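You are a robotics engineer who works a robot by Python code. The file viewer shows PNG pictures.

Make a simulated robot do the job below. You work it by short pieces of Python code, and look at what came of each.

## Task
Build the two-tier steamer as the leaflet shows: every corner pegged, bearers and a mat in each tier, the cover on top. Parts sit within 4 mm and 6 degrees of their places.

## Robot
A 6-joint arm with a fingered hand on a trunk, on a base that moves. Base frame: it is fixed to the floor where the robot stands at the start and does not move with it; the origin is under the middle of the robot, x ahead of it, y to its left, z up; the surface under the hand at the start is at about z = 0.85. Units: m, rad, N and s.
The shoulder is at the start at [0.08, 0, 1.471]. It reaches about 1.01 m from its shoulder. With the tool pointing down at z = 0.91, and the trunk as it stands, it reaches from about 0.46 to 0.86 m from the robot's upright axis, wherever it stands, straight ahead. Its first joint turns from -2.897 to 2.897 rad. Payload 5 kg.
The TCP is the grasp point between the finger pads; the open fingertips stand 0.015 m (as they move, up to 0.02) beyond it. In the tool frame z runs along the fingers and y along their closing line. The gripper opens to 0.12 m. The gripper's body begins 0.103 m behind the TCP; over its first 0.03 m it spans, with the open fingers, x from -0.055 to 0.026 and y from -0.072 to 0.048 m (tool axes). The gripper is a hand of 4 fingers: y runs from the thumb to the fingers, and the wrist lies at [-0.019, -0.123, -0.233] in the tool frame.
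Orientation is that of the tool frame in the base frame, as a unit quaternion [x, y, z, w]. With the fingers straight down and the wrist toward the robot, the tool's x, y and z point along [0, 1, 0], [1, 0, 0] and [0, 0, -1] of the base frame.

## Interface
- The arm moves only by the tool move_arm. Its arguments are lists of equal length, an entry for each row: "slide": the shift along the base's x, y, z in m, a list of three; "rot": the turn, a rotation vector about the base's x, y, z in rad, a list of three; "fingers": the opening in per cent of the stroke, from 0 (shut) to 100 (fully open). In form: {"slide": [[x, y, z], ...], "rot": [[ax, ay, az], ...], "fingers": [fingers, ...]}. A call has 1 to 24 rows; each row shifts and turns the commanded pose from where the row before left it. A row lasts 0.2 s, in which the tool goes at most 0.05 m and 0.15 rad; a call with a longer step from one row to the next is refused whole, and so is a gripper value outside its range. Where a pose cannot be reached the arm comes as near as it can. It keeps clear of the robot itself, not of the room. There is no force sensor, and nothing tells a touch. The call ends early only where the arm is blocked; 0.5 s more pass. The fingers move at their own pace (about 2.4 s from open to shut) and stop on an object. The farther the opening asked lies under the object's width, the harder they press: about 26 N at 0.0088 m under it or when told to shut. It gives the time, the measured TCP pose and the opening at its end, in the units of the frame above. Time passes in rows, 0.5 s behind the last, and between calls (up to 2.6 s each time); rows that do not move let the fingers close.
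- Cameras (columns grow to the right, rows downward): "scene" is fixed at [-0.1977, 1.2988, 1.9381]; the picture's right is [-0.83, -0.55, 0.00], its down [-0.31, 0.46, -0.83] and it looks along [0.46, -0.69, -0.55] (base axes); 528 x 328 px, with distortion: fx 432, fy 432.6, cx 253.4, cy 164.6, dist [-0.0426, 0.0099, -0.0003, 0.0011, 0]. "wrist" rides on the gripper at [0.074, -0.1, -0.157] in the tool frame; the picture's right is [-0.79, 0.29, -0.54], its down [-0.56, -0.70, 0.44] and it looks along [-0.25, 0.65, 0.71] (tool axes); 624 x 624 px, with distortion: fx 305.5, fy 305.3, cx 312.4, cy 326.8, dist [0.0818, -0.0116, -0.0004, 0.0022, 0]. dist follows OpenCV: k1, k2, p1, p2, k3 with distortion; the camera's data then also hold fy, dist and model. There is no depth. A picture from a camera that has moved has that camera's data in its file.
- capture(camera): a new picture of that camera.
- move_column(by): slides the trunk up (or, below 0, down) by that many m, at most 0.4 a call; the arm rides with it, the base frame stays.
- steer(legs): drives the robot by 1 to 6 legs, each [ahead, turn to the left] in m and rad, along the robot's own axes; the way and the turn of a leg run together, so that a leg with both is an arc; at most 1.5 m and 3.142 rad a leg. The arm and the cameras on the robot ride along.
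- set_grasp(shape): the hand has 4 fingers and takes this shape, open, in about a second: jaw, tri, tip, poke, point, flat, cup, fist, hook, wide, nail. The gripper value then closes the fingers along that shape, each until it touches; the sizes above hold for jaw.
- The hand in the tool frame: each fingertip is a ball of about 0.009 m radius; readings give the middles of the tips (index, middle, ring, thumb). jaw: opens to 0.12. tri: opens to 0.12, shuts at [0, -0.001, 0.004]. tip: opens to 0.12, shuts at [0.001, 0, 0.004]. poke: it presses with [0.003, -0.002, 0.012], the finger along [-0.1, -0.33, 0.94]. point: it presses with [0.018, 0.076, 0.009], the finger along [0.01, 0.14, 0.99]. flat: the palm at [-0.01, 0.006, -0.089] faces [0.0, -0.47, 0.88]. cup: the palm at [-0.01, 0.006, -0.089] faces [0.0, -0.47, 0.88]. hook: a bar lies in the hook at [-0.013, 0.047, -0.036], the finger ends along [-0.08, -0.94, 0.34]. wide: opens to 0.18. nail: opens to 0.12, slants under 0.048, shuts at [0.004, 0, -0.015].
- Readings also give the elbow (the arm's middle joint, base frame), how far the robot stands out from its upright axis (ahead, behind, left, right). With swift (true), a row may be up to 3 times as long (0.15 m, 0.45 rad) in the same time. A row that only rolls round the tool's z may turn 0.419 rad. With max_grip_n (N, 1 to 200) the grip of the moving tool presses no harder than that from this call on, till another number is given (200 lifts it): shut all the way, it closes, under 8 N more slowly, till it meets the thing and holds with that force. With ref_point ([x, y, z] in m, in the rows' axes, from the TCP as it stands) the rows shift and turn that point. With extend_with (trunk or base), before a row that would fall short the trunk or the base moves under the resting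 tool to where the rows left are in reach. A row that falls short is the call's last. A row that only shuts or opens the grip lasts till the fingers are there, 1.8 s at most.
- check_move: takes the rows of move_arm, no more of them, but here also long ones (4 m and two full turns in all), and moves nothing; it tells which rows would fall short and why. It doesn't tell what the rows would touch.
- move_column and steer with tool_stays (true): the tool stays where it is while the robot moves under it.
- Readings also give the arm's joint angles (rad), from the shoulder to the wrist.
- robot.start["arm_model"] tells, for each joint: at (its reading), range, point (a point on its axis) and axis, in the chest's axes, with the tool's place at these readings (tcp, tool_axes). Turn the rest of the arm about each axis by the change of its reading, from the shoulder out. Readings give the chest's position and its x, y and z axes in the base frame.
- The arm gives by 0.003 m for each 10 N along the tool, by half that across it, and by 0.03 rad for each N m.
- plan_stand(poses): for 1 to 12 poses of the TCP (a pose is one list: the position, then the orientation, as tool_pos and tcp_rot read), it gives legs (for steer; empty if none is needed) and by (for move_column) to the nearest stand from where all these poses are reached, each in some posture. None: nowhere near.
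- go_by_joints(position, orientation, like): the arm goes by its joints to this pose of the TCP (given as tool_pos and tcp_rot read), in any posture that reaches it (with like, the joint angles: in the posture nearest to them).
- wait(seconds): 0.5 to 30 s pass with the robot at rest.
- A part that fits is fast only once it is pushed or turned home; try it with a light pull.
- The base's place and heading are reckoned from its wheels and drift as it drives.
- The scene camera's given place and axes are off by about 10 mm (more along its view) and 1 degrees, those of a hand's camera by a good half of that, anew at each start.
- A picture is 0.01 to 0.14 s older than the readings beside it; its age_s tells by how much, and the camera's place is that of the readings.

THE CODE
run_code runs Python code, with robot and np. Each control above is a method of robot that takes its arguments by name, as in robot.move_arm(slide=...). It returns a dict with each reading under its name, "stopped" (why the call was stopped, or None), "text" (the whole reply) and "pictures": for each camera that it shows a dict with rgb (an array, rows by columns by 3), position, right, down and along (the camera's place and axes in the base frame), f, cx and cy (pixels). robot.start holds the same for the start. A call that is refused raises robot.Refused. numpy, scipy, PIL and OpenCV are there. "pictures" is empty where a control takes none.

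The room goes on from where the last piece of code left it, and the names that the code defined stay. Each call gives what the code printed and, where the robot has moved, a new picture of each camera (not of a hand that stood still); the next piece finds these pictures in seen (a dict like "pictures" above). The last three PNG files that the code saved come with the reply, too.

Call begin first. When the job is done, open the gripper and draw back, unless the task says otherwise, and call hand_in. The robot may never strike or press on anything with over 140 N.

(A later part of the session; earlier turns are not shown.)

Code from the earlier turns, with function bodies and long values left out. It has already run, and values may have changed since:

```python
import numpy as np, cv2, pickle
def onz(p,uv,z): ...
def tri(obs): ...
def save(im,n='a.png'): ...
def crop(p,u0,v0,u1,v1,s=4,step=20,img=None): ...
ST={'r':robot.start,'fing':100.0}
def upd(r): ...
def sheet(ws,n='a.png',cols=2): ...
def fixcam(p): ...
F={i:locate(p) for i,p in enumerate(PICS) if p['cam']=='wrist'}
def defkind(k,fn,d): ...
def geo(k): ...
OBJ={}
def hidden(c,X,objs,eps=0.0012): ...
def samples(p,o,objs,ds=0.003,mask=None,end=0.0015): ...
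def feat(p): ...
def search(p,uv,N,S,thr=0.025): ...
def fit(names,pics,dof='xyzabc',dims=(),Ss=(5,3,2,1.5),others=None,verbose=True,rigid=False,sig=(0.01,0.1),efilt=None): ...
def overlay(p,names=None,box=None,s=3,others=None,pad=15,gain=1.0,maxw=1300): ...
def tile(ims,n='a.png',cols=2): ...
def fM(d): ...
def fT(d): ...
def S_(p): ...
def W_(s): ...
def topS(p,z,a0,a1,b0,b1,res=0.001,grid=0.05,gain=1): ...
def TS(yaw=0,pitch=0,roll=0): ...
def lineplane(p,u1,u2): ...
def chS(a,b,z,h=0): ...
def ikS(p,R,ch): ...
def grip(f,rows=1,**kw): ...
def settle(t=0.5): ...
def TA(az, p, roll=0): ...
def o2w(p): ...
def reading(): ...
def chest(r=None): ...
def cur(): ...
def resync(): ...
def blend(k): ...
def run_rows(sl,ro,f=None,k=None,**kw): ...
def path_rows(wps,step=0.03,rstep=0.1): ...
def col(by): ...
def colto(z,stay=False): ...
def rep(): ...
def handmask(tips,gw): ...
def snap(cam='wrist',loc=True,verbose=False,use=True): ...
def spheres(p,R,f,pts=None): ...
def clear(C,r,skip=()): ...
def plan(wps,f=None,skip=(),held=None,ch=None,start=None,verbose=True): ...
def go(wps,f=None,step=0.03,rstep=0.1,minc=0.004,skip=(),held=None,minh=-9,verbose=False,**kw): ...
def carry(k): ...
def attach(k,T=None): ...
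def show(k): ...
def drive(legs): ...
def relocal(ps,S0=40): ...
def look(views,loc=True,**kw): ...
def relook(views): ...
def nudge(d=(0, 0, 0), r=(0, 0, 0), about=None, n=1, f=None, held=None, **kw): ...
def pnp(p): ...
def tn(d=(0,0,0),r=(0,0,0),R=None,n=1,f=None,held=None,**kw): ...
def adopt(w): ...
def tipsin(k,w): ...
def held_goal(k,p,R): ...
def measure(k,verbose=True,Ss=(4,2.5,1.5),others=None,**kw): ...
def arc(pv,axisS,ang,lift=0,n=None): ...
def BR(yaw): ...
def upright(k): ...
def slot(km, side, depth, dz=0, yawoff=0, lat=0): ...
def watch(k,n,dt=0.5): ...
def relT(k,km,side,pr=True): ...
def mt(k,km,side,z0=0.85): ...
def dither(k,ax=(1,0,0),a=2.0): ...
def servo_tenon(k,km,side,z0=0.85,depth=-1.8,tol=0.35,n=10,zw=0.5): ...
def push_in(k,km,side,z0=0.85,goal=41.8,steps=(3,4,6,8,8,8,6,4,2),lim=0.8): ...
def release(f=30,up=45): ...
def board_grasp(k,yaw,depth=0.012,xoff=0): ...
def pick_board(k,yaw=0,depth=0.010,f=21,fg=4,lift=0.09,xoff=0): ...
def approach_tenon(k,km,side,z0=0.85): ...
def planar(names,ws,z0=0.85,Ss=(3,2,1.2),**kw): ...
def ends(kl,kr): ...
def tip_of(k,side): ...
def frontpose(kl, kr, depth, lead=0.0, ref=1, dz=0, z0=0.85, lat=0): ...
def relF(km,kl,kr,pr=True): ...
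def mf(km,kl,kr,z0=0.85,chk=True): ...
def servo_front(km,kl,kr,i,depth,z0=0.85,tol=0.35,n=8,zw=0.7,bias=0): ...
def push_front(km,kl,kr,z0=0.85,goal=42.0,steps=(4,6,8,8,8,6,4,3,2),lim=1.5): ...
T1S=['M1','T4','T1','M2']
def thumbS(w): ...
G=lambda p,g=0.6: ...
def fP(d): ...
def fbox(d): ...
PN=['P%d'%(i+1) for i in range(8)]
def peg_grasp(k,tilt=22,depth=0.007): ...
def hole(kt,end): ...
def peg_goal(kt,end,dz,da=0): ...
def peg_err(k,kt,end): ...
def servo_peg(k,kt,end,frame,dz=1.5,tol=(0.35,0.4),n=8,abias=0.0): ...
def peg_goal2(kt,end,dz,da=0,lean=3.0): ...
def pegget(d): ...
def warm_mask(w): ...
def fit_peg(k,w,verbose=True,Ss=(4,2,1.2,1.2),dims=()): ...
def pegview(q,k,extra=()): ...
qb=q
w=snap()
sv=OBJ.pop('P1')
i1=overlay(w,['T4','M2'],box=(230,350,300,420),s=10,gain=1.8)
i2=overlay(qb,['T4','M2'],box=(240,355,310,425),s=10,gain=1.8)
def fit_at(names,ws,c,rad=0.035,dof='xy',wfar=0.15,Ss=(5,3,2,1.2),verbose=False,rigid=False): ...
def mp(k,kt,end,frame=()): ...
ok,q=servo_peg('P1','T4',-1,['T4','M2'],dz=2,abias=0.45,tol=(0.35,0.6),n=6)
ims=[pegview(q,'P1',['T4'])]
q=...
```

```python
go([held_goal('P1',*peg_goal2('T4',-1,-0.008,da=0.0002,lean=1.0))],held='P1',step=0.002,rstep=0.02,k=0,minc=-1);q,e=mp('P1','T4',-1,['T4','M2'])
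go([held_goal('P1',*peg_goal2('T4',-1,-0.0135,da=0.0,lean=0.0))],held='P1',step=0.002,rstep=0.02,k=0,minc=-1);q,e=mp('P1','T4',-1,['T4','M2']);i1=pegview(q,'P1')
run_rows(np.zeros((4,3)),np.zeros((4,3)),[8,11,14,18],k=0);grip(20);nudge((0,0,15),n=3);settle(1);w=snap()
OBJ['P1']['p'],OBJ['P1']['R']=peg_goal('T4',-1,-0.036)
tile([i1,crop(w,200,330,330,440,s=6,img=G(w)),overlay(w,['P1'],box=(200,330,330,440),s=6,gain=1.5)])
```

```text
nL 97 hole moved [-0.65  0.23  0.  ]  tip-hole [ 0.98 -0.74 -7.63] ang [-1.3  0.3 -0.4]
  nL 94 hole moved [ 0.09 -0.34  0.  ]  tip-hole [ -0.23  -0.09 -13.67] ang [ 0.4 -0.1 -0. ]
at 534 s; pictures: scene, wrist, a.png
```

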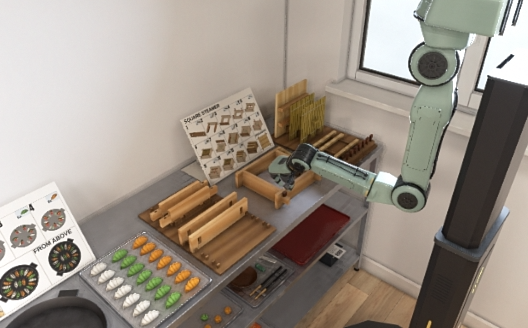

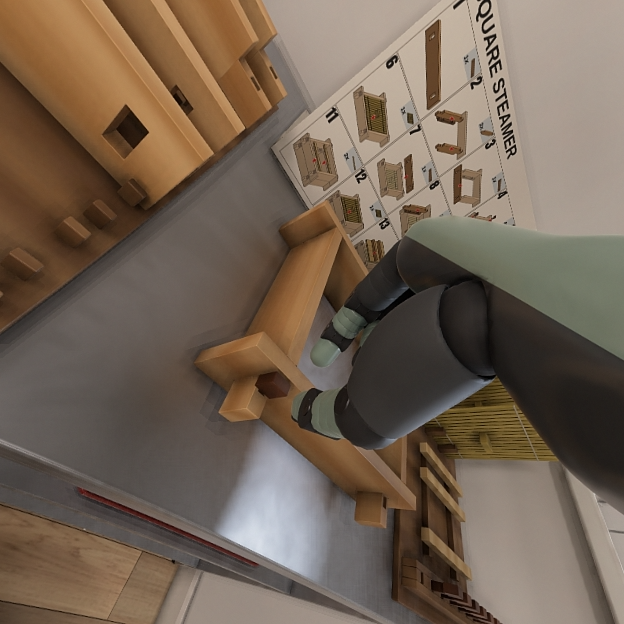

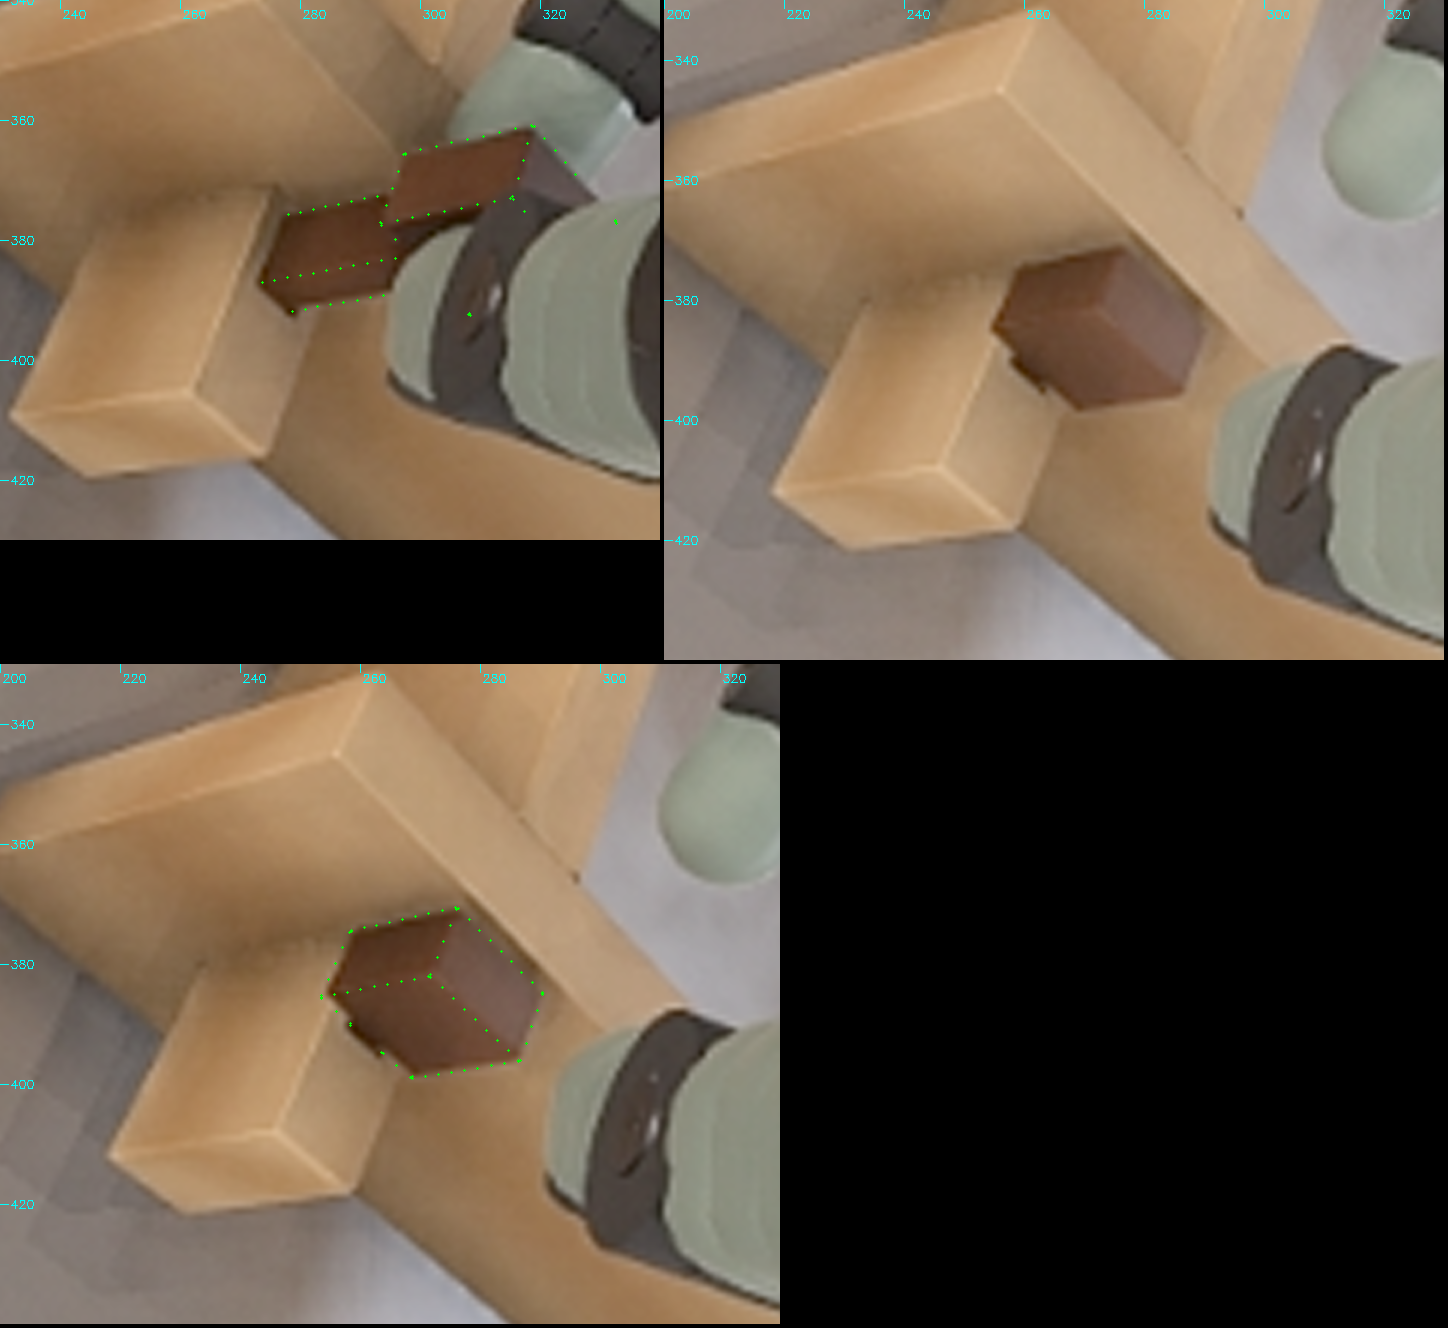

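```python
nudge((0,0,50),n=3)
VF=[([0.42,0.10,1.02],TS(-20)),([0.43,-0.04,1.02],TS(0)),([0.52,-0.06,1.02],TS(-40)),([0.66,0.04,1.02],TS(-50)),([0.62,0.16,1.02],TS(-40))]
ws=look(VF)
def frame_report(ks):
    m,l,r,f=ks;relT(l,m,1);relT(r,m,-1);relF(f,l,r)
planar(T1S,ws,Ss=(4,3,2,1.2));frame_report(T1S)
tile([overlay(w,T1S,s=1.4) for w in ws[1:]])
```

```text
fit n 2477 med 0.136 inl 0.96 sd [0.07 0.09 0.05]
  M1 S [648.9  99.3 850. ] zyx [89.01  0.    0.  ]
  T4 S [544.7 205.2 850. ] zyx [179.54   0.     0.  ]
  T1 S [541.6  -4.7 850. ] zyx [-0.41  0.    0.  ]
  M2 S [438.2 100.9 850. ] zyx [88.98  0.    0.  ]
  tip depth 40.75 lat 0.42 z 0.00 | yaw 0.53 pitch 0.00 roll 0.00
  tip depth 41.24 lat 0.59 z 0.00 | yaw 0.58 pitch 0.00 roll 0.00
  L depth 42.03 lat 0.21 z 0.20 | R depth 41.41 lat 0.26 z 0.20 | yaw -1.02 pitch 0.00 roll 0.00
at 545 s; pictures: scene, wrist, a.png
```

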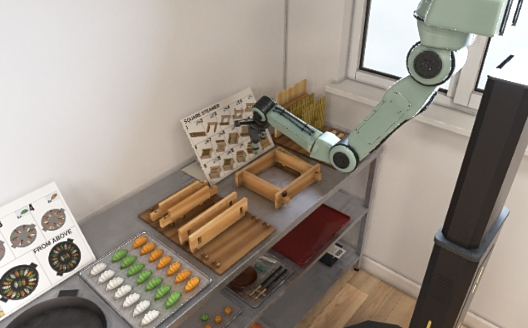

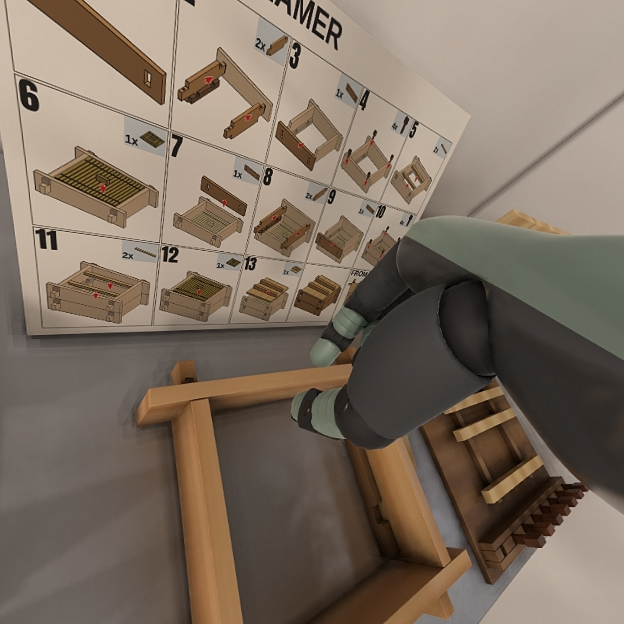

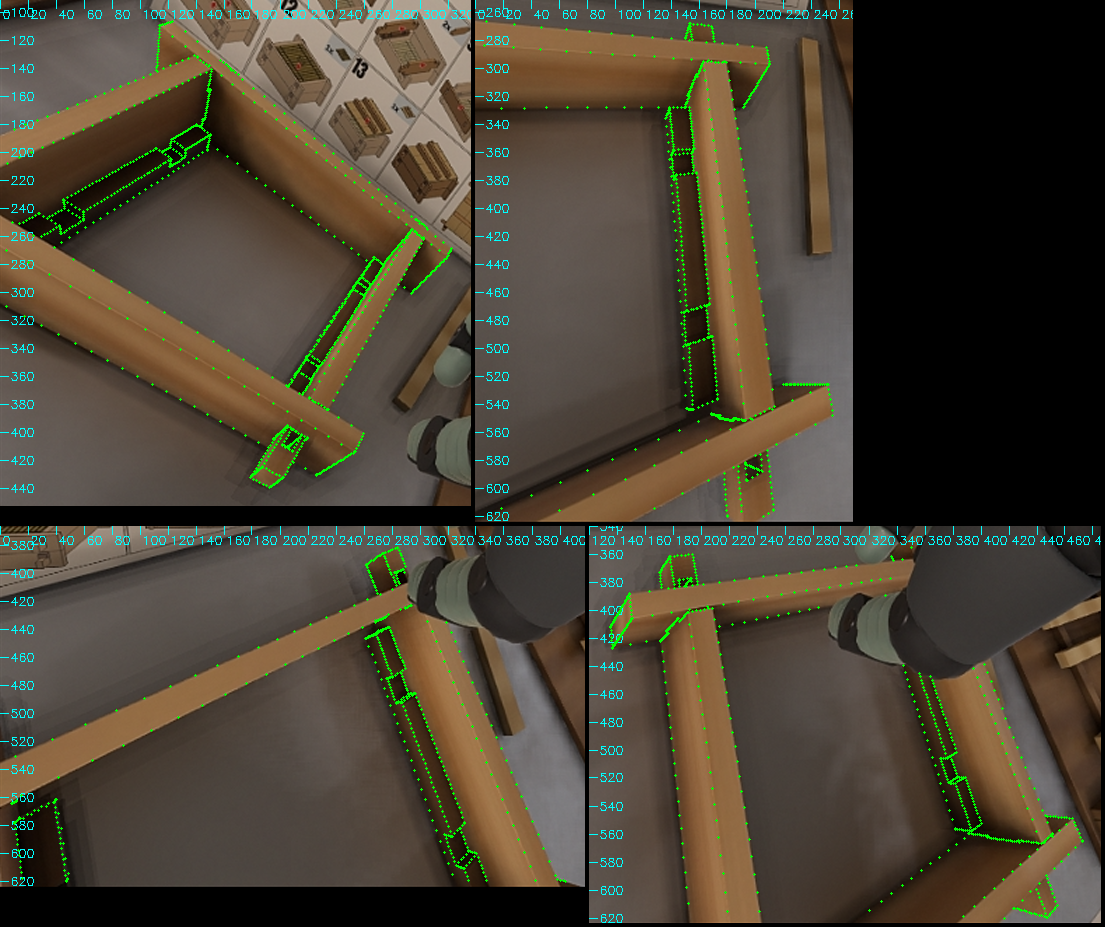

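```python
def finger_push(face_a,b,z,dirn,steps,ks,z0=0.85,f=45,Rg=None,stop=None):
    # dirn=-1: index pulls toward the robot on a face at face_a; +1: thumb pushes away
    grip(f);settle();t=np.array(ST['r']['fingertips'][0 if dirn<0 else 3]);Rg=TS(0) if Rg is None else Rg
    tp=W_([face_a-dirn*0.0145,b,z])-Rg@t;p,R=cur()
    go([(np.r_[p[:2],max(p[2],z+0.10)],None),(tp+[0,0,0.10],Rg)]);go([(tp,Rg)],step=0.012,minc=-0.004,k=0);settle();w=snap();adopt(w)
    for d in steps:
        nudge((dirn*d,0,0),n=max(2,int(d)));settle();w=snap();planar(ks,[w],z0,Ss=(4,2,1.2),verbose=False,sig=(0.003,0.01))
        print('  tip a %.1f'%(S_(w['T']+w['TR']@t)[0]*1e3),{k:(S_(OBJ[k]['p'])[:2]*1e3).round(1).tolist() for k in ks})
        if stop and stop():break
    nudge((-dirn*5,0,0),n=2);nudge((0,0,90),n=4);return w
aS=lambda k:S_(OBJ[k]['p'])[0]
w=finger_push(0.6572,0.175,0.877,-1,(5.5,2,1.5,1.5,1,1,1),['M1','T4'],stop=lambda:aS('T4')<0.5408)
ws=look(VF[::-1]);planar(T1S,ws,Ss=(5,3,2,1.2));frame_report(T1S)
```

```text
off by [ 3.8  0.2 10.8] [-0.21 -1.38  0.07]
  tip a 671.7 {'M1': [648.8, 99.2], 'T4': [544.8, 205.0]}
  tip a 670.9 {'M1': [647.8, 99.3], 'T4': [543.7, 205.1]}
  tip a 669.5 {'M1': [646.3, 99.4], 'T4': [542.3, 205.0]}
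  off by [ 2.3 -0.2  2.3] [0.06 0.27 0.11]
  tip a 668.3 {'M1': [645.3, 99.4], 'T4': [541.7, 205.0]}
  tip a 667.4 {'M1': [645.2, 99.4], 'T4': [541.7, 205.1]}
  off by [ 2.7 -1.2  2. ] [0.07 0.33 0.16]
  tip a 666.4 {'M1': [645.2, 99.4], 'T4': [541.6, 205.0]}
  off by [ 2.6 -1.1  2.1] [0.12 0.21 0.15]
  tip a 664.5 {'M1': [645.0, 99.3], 'T4': [541.4, 205.1]}
  off by [ -4.7   0.7 -11.3] [0.46 1.59 0.06]
  off by [ -4.6  -0.  -11.1] [1.44 0.73 0.15]
  off by [-2.9 -0.9 -8.5] [1.46 0.56 0.02]
  off by [-1.3 -0.7 -3.9] [0.59 0.36 0.1 ]
  off by [-2.5  0.3 -3.2] [-0.11  0.54  0.14]
fit n 2491 med 0.131 inl 0.97 sd [0.07 0.08 0.05]
  M1 S [648.2  99.1 850. ] zyx [89.11  0.    0.  ]
  T4 S [541.4 205.3 850. ] zyx [179.4   0.    0. ]
  T1 S [538.   -4.7 850. ] zyx [-0.57  0.    0.  ]
  M2 S [434.3 101.1 850. ] zyx [88.98  0.    0.  ]
  tip depth 38.23 lat 0.15 z 0.00 | yaw 0.29 pitch 0.00 roll 0.00
  tip depth 38.08 lat 0.20 z 0.00 | yaw 0.33 pitch 0.00 roll 0.00
  L depth 41.49 lat -0.05 z 0.20 | R depth 41.18 lat 0.08 z 0.20 | yaw -1.02 pitch 0.00 roll 0.00
at 573 s; pictures: scene, wrist
```

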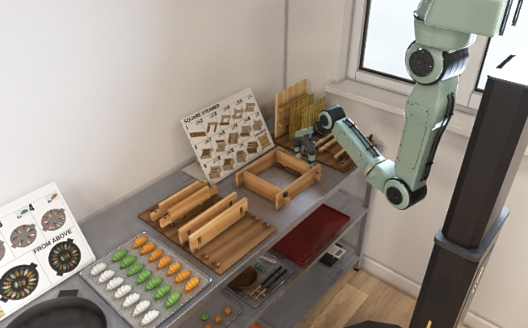

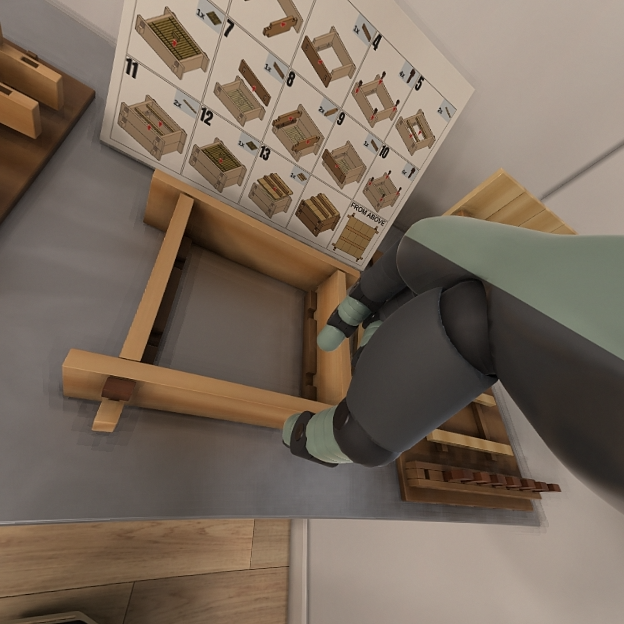

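```python
def shape(s,f):
    upd(robot.set_grasp(shape=s));ST['fing']=100;grip(f)
def offz():
    p,R=reading();return S_(p-cur()[0])*1e3
def descend(p,R,stepz=0.008,lim=2.8,**kw):
    p0,R0_=cur();n=max(1,int(np.ceil(np.linalg.norm(p-p0)/stepz)));plan([(p,R)],verbose=False)
    for i in range(1,n+1):
        run_rows(*path_rows([(p0+(p-p0)*i/n,R)],step=stepz/2),k=0,**kw)
        if offz()[2]>lim: print('BLOCKED',offz());nudge((0,0,10),n=2);raise RuntimeError('blocked')
def finger_push(face_a,b,z,dirn,steps,ks,z0=0.85,f=40,Rg=None,stop=None):
    grip(f);settle();t=np.array(ST['r']['fingertips'][0 if dirn<0 else 3]);Rg=TS(0) if Rg is None else Rg
    tp=W_([face_a-dirn*0.0145,b,z])-Rg@t;p,R=cur()
    go([(np.r_[p[:2],max(p[2],z+0.09)],None),(tp+[0,0,0.09],Rg)]);go([(tp+[0,0,0.03],Rg)],step=0.015,minc=0);settle();w=snap();adopt(w);descend(tp,Rg)
    for d in steps:
        nudge((dirn*d,0,0),n=max(2,int(d)));settle();w=snap();planar(ks,[w],z0,Ss=(4,2,1.2),verbose=False,sig=(0.003,0.01))
        print('  tip a %.1f'%(S_(w['T']+w['TR']@t)[0]*1e3),{k:(S_(OBJ[k]['p'])[:2]*1e3).round(1).tolist() for k in ks})
        if stop and stop():break
    nudge((-dirn*5,0,0),n=2);nudge((0,0,90),n=4);return w
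resync();shape('jaw',40)
w=finger_push(0.6565,0.178,0.886,-1,(6,2,1.5,1.5,1,1,1),['M1','T4'],stop=lambda:aS('T4')<0.5390)
ws=look(VF[::-1]);planar(T1S,ws,Ss=(5,3,2,1.2));frame_report(T1S)
```

```text
tip a 666.0 {'M1': [648.4, 99.3], 'T4': [541.6, 205.0]}
  tip a 663.8 {'M1': [646.8, 99.4], 'T4': [541.6, 205.0]}
  tip a 662.4 {'M1': [646.3, 99.5], 'T4': [541.2, 205.1]}
  tip a 661.3 {'M1': [646.2, 99.5], 'T4': [540.9, 205.0]}
  tip a 660.1 {'M1': [645.3, 99.6], 'T4': [539.9, 205.1]}
  tip a 659.0 {'M1': [643.6, 99.6], 'T4': [538.2, 205.1]}
fit n 2394 med 0.14 inl 0.95 sd [0.07 0.09 0.05]
  M1 S [643.5  99.4 850. ] zyx [90.04  0.    0.  ]
  T4 S [538.1 205.2 850. ] zyx [179.62   0.     0.  ]
  T1 S [538.   -4.7 850. ] zyx [-0.57  0.    0.  ]
  M2 S [432.9 101.1 850. ] zyx [89.65  0.    0.  ]
  tip depth 41.39 lat -0.14 z 0.00 | yaw -0.42 pitch 0.00 roll 0.00
  tip depth 41.10 lat -0.52 z 0.00 | yaw -0.60 pitch 0.00 roll 0.00
  L depth 42.15 lat 0.11 z 0.20 | R depth 41.02 lat -0.42 z 0.20 | yaw -0.35 pitch 0.00 roll 0.00
at 604 s; pictures: scene, wrist
```

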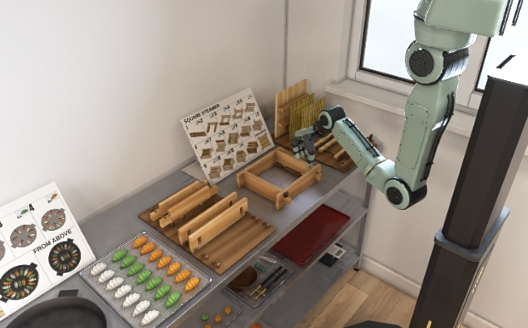

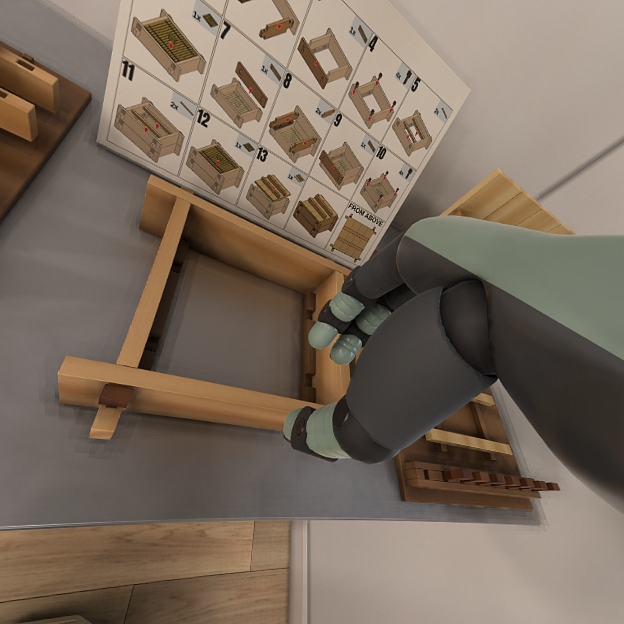

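```python
def get_peg(k,tilt=22,zsafe=1.0):
    if ST['r']['shape']!='tip':shape('tip',22)
    elif ST['fing']!=22:grip(22)
    gp,Rg=peg_grasp(k,tilt);p,R=cur()
    go([(np.r_[p[:2],max(p[2],zsafe)],None),(np.r_[gp[:2],zsafe]+W_([0,0.03,0]),Rg),(gp+[0,0,0.03],Rg)]);settle();w=snap();adopt(w)
    rest=[n for n in PN if n>=k][:3];b=OBJ[k]['p'].copy()
    fit(rest,[w],dof='xy',rigid=True,Ss=(3,2,1.2),others=['rail'],verbose=False);print('  peg seen shifted',(S_(OBJ[k]['p']-b)*1e3).round(2),'nL',w['nL'])
    gp,Rg=peg_grasp(k,tilt);descend(gp,Rg,stepz=0.015);settle();w=snap();tipsin(k,w)
    grip(2,max_grip_n=200);grip(2,3);settle();w=snap();attach(k,(w['T'],w['TR']));adopt(w);OBJ[k]['hp'][1]=0.001
    nudge((0,0,28),n=7,held=k);nudge((0,0,22),n=2,held=k)
    go([(W_([0.36,-0.02,0.97]),None),(W_([0.358,-0.015,0.955]),None)],held=k,minh=0.003);settle();w=snap();adopt(w);q=fit_peg(k,w);q=fit_peg(k,w,Ss=(1.5,1.2));tipsin(k,w)
    return q
def put_peg(k,kt,km,end,zsafe=1.0,biases=(0.45,0.9,0.0,1.3),via=()):
    p,R=cur();pg,Rg=held_goal(k,*peg_goal2(kt,end,0.024,da=end*0.003));ims=[]
    go([(np.r_[p[:2],zsafe],None)]+list(via)+[(np.r_[pg[:2],zsafe],Rg),(pg,Rg)],held=k,minh=0.001)
    q,e=mp(k,kt,end,[kt,km])
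    go([held_goal(k,*peg_goal2(kt,end,0.006,da=end*0.0015))],held=k,step=0.006,k=0)
    for ab in biases:
        ok,q=servo_peg(k,kt,end,[kt,km],dz=2,abias=ab,tol=(0.35,0.6),n=6);ims.append(pegview(q,k,[kt]))
        z0=peg_err(k,kt,end)[2]
        for i in range(3):
            nudge((0,0,-2),held=k,n=2);q,e=mp(k,kt,end,[kt,km])
            if e[2]-(z0-2*(i+1))>1.5:break
        ims.append(pegview(q,k))
        if e[2]<-2.0:break
        print('blocked');nudge((0,0,4),held=k,n=3)
    else:
        tile(ims[-4:]);return False
    tile(ims[-4:]);return True
def finish_peg(k,kt,km,end):
    go([held_goal(k,*peg_goal2(kt,end,-0.008,da=-end*0.0002,lean=1.0))],held=k,step=0.002,rstep=0.02,k=0,minc=-1);q,e=mp(k,kt,end,[kt,km])
    if e[2]>-6:print('not going in');return None
    go([held_goal(k,*peg_goal2(kt,end,-0.0125,da=0.0,lean=0.0))],held=k,step=0.002,rstep=0.02,k=0,minc=-1);q,e=mp(k,kt,end)
    run_rows(np.zeros((4,3)),np.zeros((4,3)),[8,11,14,18],k=0);grip(22);nudge((0,0,15),n=3);settle(1);w=snap()
    OBJ[k]['p'],OBJ[k]['R']=peg_goal(kt,end,-0.036)
    tile([crop(w,200,330,330,440,s=5,img=G(w)),overlay(w,[k],box=(200,330,330,440),s=5,gain=1.5)],'b.png');return w
OBJ['P1']['p'],OBJ['P1']['R']=peg_goal('T4',-1,-0.036)
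q=get_peg('P2');save(pegview(q,'P2'),'c.png')
ok=put_peg('P2','T1','M2',-1)
```

```text
peg seen shifted [-0.09 -0.16  0.  ] nL 25
tips in P2 [array([ -1.3, -22.1,  -8.8]), array([10.9,  3.3, 52.5]), array([-5.4,  7.1, 68.2]), array([-2.5, 22.1, -7.6])]
  peg in-hand change [-1.01  0.76  0.41] ang [ 4.2 -0.5  2.2] tip(tool) [17.69 -2.22 46.43] med 0.14
  peg in-hand change [-0.01  0.07  0.  ] ang [ 4.2 -0.5  2.5] tip(tool) [17.69 -2.24 46.43] med 0.1
tips in P2 [array([  1.5, -10.2,  -8.3]), array([18.4,  8.4, 63.7]), array([ 1.2, 13. , 80.4]), array([ 1.3, 13.2, -7.3])]
  nL 129 hole moved [-0.1 -0.1  0. ]  tip-hole [-3.12  1.24 25.03] ang [-3.1 -0.1 -0.3]
  nL 122 hole moved [-0.01  0.06  0.  ]  tip-hole [-1.1  -0.85  5.84] ang [-3.1 -0.1  0.3]
  nL 122 hole moved [ 0.01 -0.11  0.  ]  tip-hole [0.97 0.14 1.95] ang [-3.  -0.1  0.2]
  nL 121 hole moved [-0.01  0.12  0.  ]  tip-hole [ 0.18 -0.51  1.87] ang [-3.  -0.1  0.2]
  tip-hole [ 0.18 -0.51  1.87] ang [-3.  -0.1  0.2]
  nL 120 hole moved [-0.05 -0.16  0.  ]  tip-hole [ 0.21 -0.53  0.84] ang [-3.  -0.1  0.3]
  nL 118 hole moved [0.1  0.19 0.  ]  tip-hole [ 0.7  -0.32 -1.92] ang [-3.1 -0.1  0.2]
  nL 118 hole moved [-0.03 -0.22  0.  ]  tip-hole [ 0.31  0.27 -3.21] ang [-3.1 -0.   0.3]
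at 632 s; pictures: scene, wrist, c.png, a.png
```

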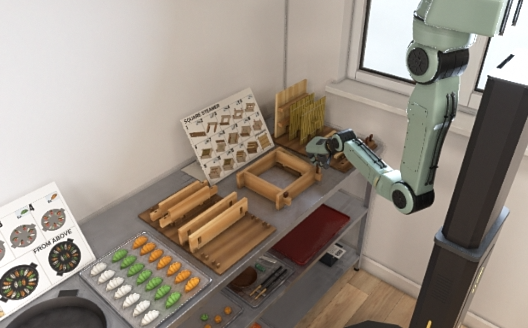

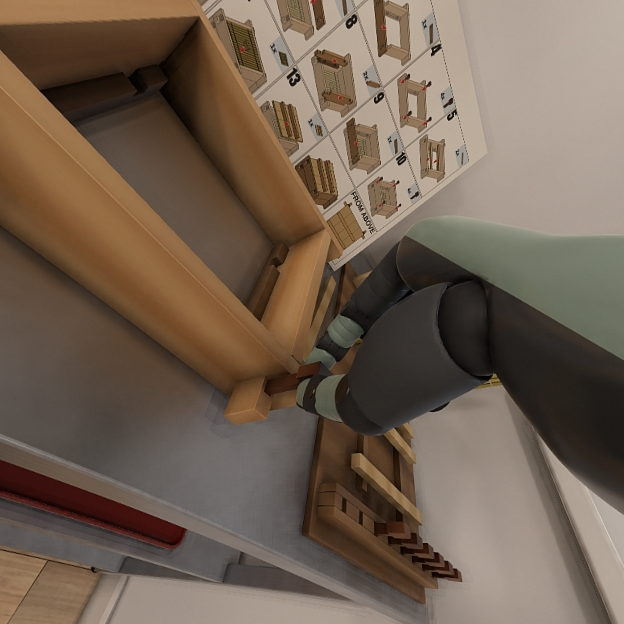

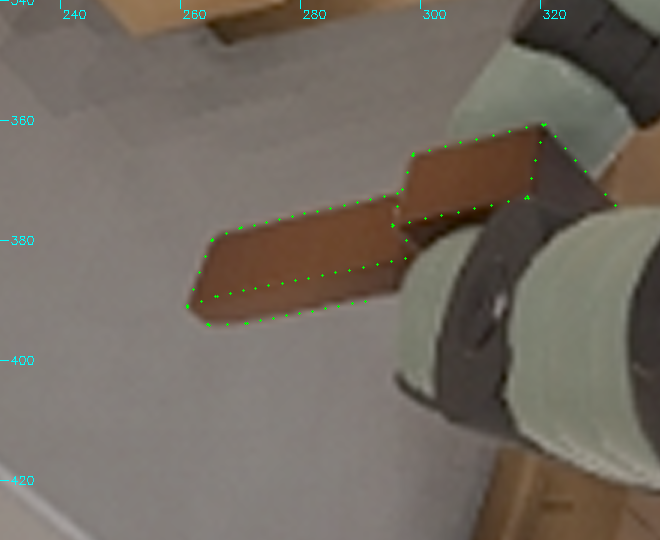

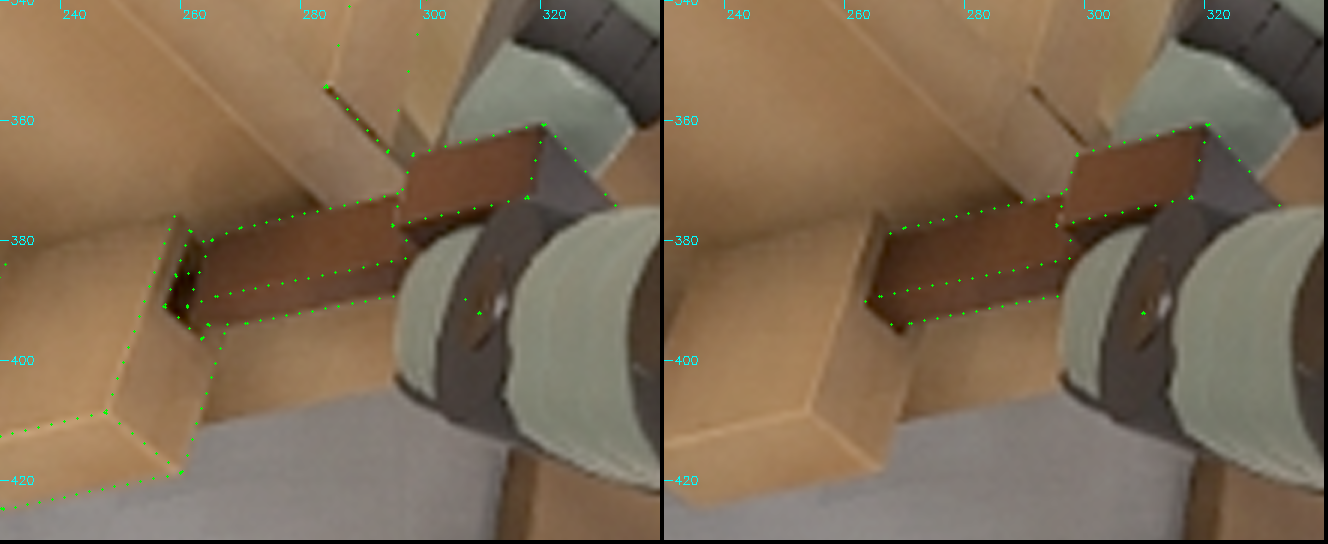

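```python
w=finish_peg('P2','T1','M2',-1)
if w is not None:
    q=get_peg('P3');ok=put_peg('P3','T4','M1',1,biases=(0.45,))
```

```text
nL 111 hole moved [-1.17  0.45  0.  ]  tip-hole [ 1.71 -0.38 -8.24] ang [-1.  -0.2 -0.1]
  tip-hole [  0.04  -0.37 -12.52] ang [ 0.   0.1 -0.1]
  peg seen shifted [0.03 0.57 0.  ] nL 15
tips in P3 [array([ -1. , -21.7,  -6.8]), array([10.8,  3.8, 54.2]), array([-6.6,  9.3, 70.9]), array([ 0. , 23. , -4.7])]
  peg in-hand change [ 0.56 -3.01 -0.21] ang [1.  1.1 1.5] tip(tool) [18.39 -2.79 48.49] med 0.15
  peg in-hand change [ 0.01  0.02 -0.  ] ang [1.1 1.1 1.7] tip(tool) [18.38 -2.79 48.49] med 0.13
tips in P3 [array([  0.4, -11. ,  -7.8]), array([13.9,  2.4, 67.2]), array([-3.7,  4.1, 83.1]), array([ 0.5, 11.5, -5.3])]
  nL 69 hole moved [ 0.19 -0.13  0.  ]  tip-hole [ 5.45 -0.23 24.44] ang [2.8 0.2 0.1]
  nL 73 hole moved [-0.12  0.16  0.  ]  tip-hole [ 0.25 -0.44  5.99] ang [ 3.2 -0.1  0.1]
  nL 72 hole moved [-0.   -0.05  0.  ]  tip-hole [ 0.29 -0.28  2.03] ang [ 3.2 -0.1  0.2]
  nL 72 hole moved [ 0.09 -0.    0.  ]  tip-hole [-0.99 -0.14  1.83] ang [ 3.2 -0.1  0.1]
  nL 72 hole moved [-0.04  0.01  0.  ]  tip-hole [-0.19 -0.96  1.62] ang [ 3.2 -0.1  0.1]
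  nL 72 hole moved [-0.01 -0.02  0.  ]  tip-hole [-0.38  0.47  2.13] ang [ 3.2 -0.1  0.1]
  tip-hole [-0.38  0.47  2.13] ang [ 3.2 -0.1  0.1]
  nL 73 hole moved [ 0.03 -0.03  0.  ]  tip-hole [-0.34  0.53  0.15] ang [ 3.2 -0.1  0.1]
  nL 71 hole moved [-0.09  0.03  0.  ]  tip-hole [-0.13  0.5  -1.56] ang [ 3.2 -0.1  0.1]
  nL 71 hole moved [0.02 0.13 0.  ]  tip-hole [ 0.02  0.4  -3.45] ang [ 3.2 -0.1  0.1]
at 667 s; pictures: scene, wrist, b.png, a.png
```

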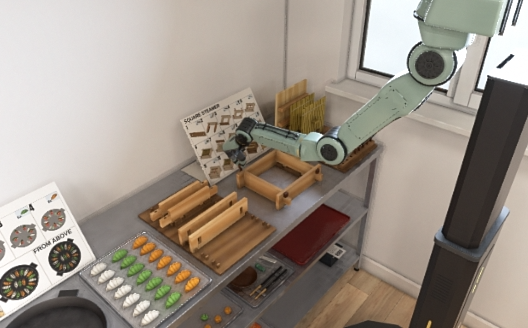

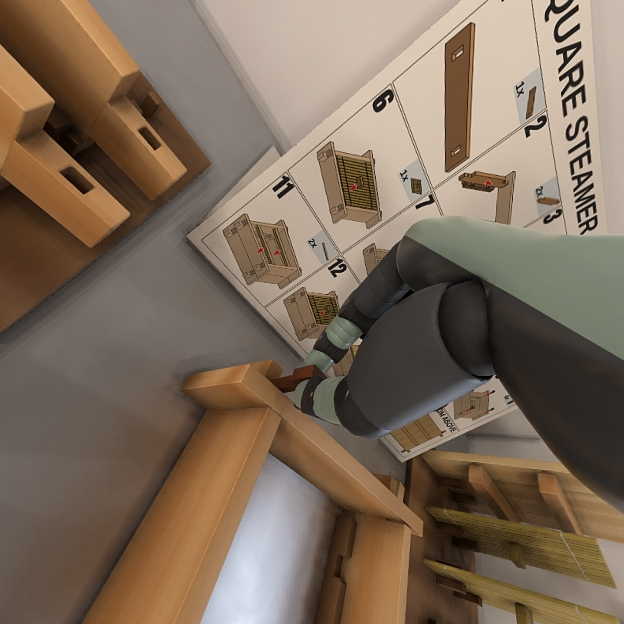

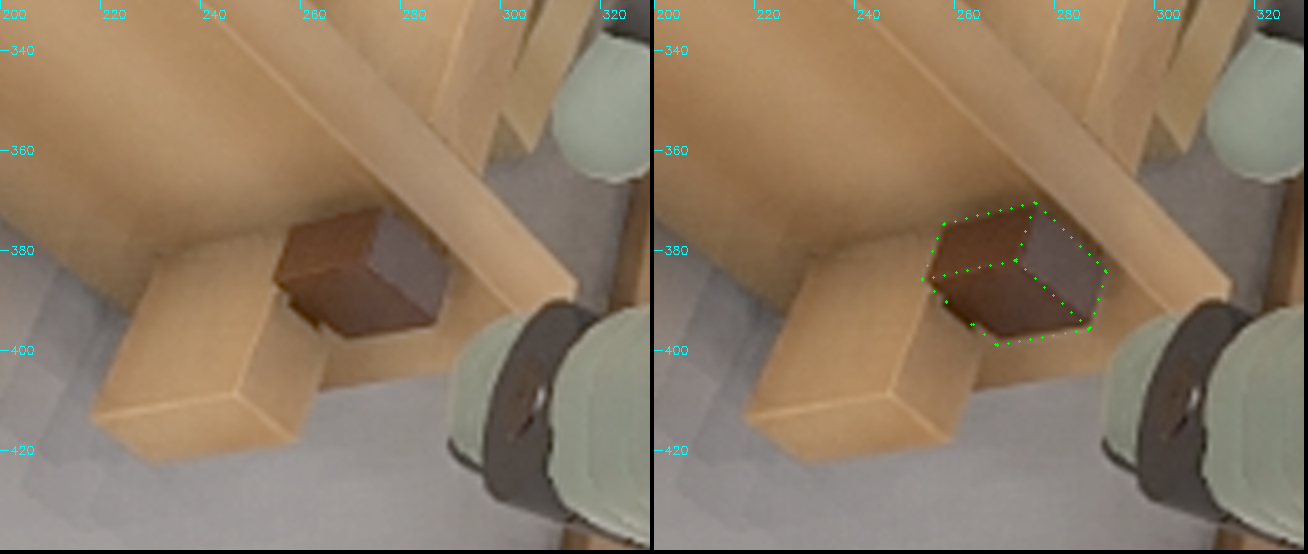

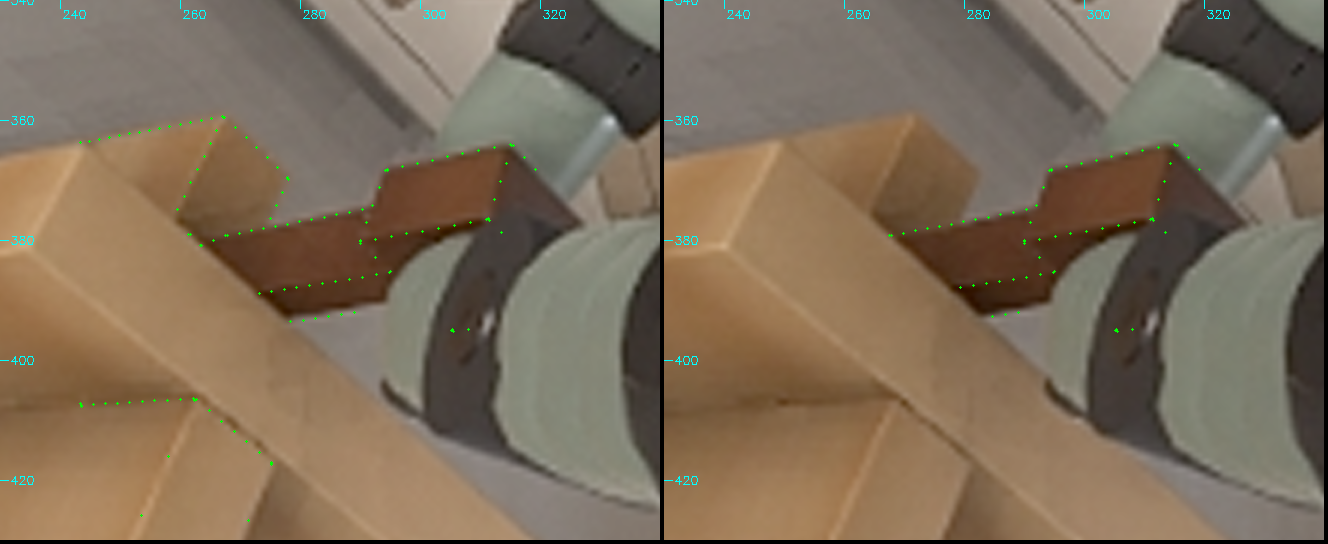

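```python
w=finish_peg('P3','T4','M1',1)
if w is not None:
    q=get_peg('P4');ok=put_peg('P4','T1','M1',1,biases=(0.45,0.9))
```

```text
nL 72 hole moved [-0.26  0.2   0.  ]  tip-hole [-0.35 -1.16 -8.7 ] ang [ 1.   0.3 -0.2]
  tip-hole [ -0.17   0.48 -12.56] ang [ 0.1 -0.4 -0.2]
  peg seen shifted [ 0.53 -0.62  0.  ] nL 8
tips in P4 [array([  1. , -21.9,  -8. ]), array([10.9,  5.4, 53.6]), array([-4.4,  7.9, 69.9]), array([ 0.3, 23. , -5.7])]
  peg in-hand change [-0.27 -2.49  0.11] ang [1.3 0.5 3. ] tip(tool) [17.17 -2.75 48.09] med 0.19
  peg in-hand change [ 0.05 -0.07 -0.02] ang [1.3 0.5 3. ] tip(tool) [17.18 -2.75 48.09] med 0.15
tips in P4 [array([  2. , -10.5,  -8.7]), array([17. ,  2. , 65.6]), array([-0.4,  4.7, 82. ]), array([ 1.2, 12.4, -5.5])]
  nL 88 hole moved [-0.01 -0.38  0.  ]  tip-hole [ 4.28 -0.18 23.33] ang [ 2.8 -0.1 -0. ]
  nL 82 hole moved [-0.14  0.05  0.  ]  tip-hole [1.78 0.15 6.24] ang [ 2.8 -0.1  0. ]
  nL 82 hole moved [-0.12  0.13  0.  ]  tip-hole [-0.28  0.61  2.2 ] ang [ 2.8 -0.1 -0. ]
  nL 81 hole moved [ 0.01 -0.04  0.  ]  tip-hole [-0.42 -0.23  1.75] ang [ 2.8 -0.1  0. ]
  tip-hole [-0.42 -0.23  1.75] ang [ 2.8 -0.1  0. ]
  nL 80 hole moved [-0.05 -0.03  0.  ]  tip-hole [-0.12 -0.22 -0.28] ang [ 2.8 -0.1 -0. ]
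  nL 80 hole moved [0.03 0.06 0.  ]  tip-hole [ 0.07 -0.35 -2.13] ang [ 2.8 -0.1 -0. ]
  nL 77 hole moved [0.09 0.1  0.  ]  tip-hole [-0.12 -0.18 -3.72] ang [ 2.8 -0.1 -0. ]
at 702 s; pictures: scene, wrist, b.png, a.png
```

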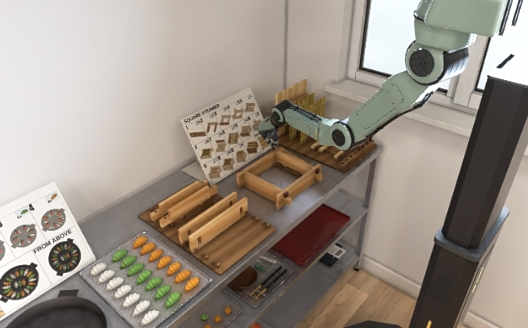

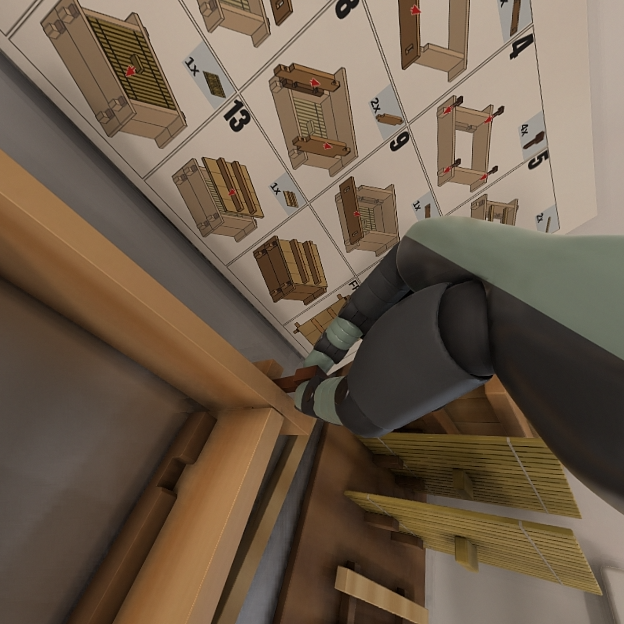

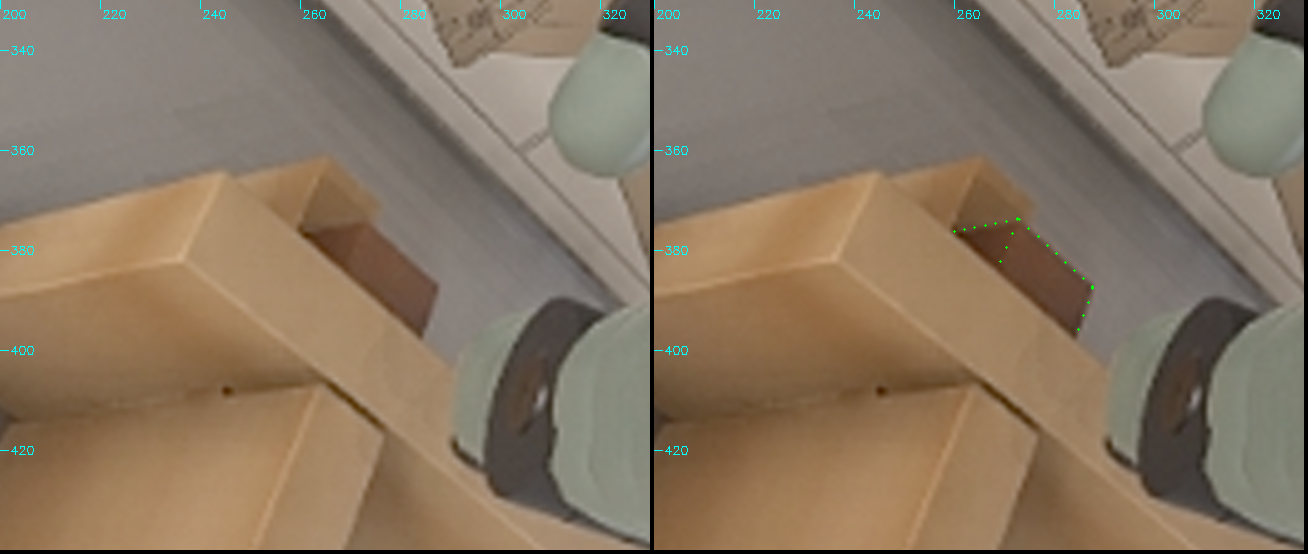

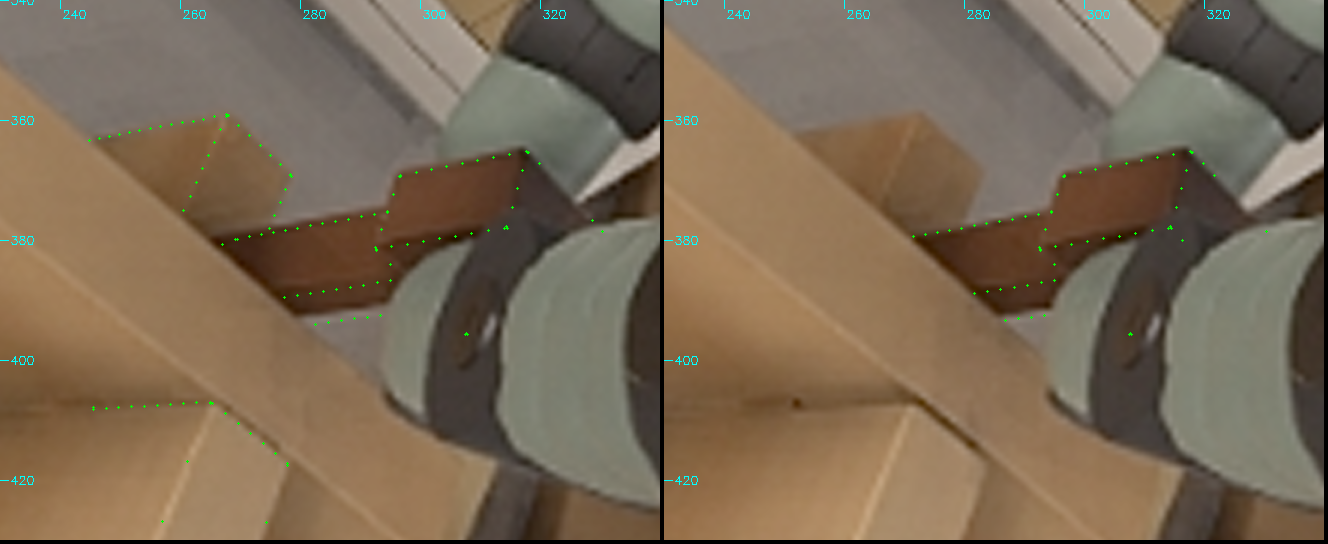

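```python
w=finish_peg('P4','T1','M1',1)
nudge((0,0,50),n=3)
VF2=[([0.66,-0.02,1.02],TS(-60)),([0.66,0.16,1.02],TS(-60)),([0.42,0.10,1.02],TS(-20)),([0.43,-0.04,1.02],TS(0)),([0.56,-0.14,1.02],TS(-20)),([0.52,-0.17,1.0],TS(-60))]
ws=look(VF2)
planar(T1S,ws,Ss=(4,2,1.2));frame_report(T1S)
PEGS1=dict(P1=('T4',-1),P2=('T1',-1),P3=('T4',1),P4=('T1',1))
for k,(kt,en) in PEGS1.items():OBJ[k]['p'],OBJ[k]['R']=peg_goal(kt,en,-0.036)
fit(list(PEGS1),ws,dof='xyz',Ss=(2,1.2))
for n,a in(('B1',0.447),('B2',0.531),('B3',0.573)):OBJ[n]=dict(k='B',p=W_([a,-0.282,0.872]),R=BR(90))
print(S_(tri([(F[13],(87,309)),(F[216],(158,247))])[0]),S_(onz(F[10],[(137,362),(150,360),(178,521),(162,526)],0.86)))
tile([overlay(w,T1S+list(PEGS1),s=1.4) for w in ws[:4]]);sheet(ws[4:],'c.png')
```

```text
nL 80 hole moved [-0.06  0.42  0.  ]  tip-hole [-0.36 -0.66 -8.55] ang [ 1.3 -0.  -0. ]
  tip-hole [  0.52   0.23 -12.77] ang [-0.1  0.1 -0. ]
fit n 1958 med 0.141 inl 0.92 sd [0.12 0.43 0.06]
  M1 S [643.  104.7 850. ] zyx [89.77  0.    0.  ]
  T4 S [537.5 205.5 850. ] zyx [179.69   0.     0.  ]
  T1 S [536.8  -4.3 850. ] zyx [-0.47  0.    0.  ]
  M2 S [432.2 101.4 850. ] zyx [89.71  0.    0.  ]
  tip depth 40.87 lat -4.89 z 0.00 | yaw -0.08 pitch 0.00 roll 0.00
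  tip depth 40.95 lat -5.03 z 0.00 | yaw -0.24 pitch 0.00 roll 0.00
  L depth 41.87 lat 0.33 z 0.20 | R depth 41.57 lat -0.30 z 0.20 | yaw -0.29 pitch 0.00 roll 0.00
fit n 218 med 0.093 inl 0.99 sd [2.6  0.34 8.46]
  P1 S [420.9 205.9 911. ] zyx [89.69  0.    0.  ]
  P2 S [418.9  -3.5 916.7] zyx [89.53  0.    0.  ]
  P3 S [655.3 204.5 917.2] zyx [89.69  0.    0.  ]
  P4 S [654.4  -5.4 917. ] zyx [89.53  0.    0.  ]
[ 0.5827 -0.1853  0.8747] [[ 0.7057 -0.0997  0.86  ]
 [ 0.7037 -0.1145  0.86  ]
 [ 0.5102 -0.0834  0.86  ]
 [ 0.5152 -0.0681  0.86  ]]
at 726 s; pictures: scene, wrist, b.png, a.png, c.png
```

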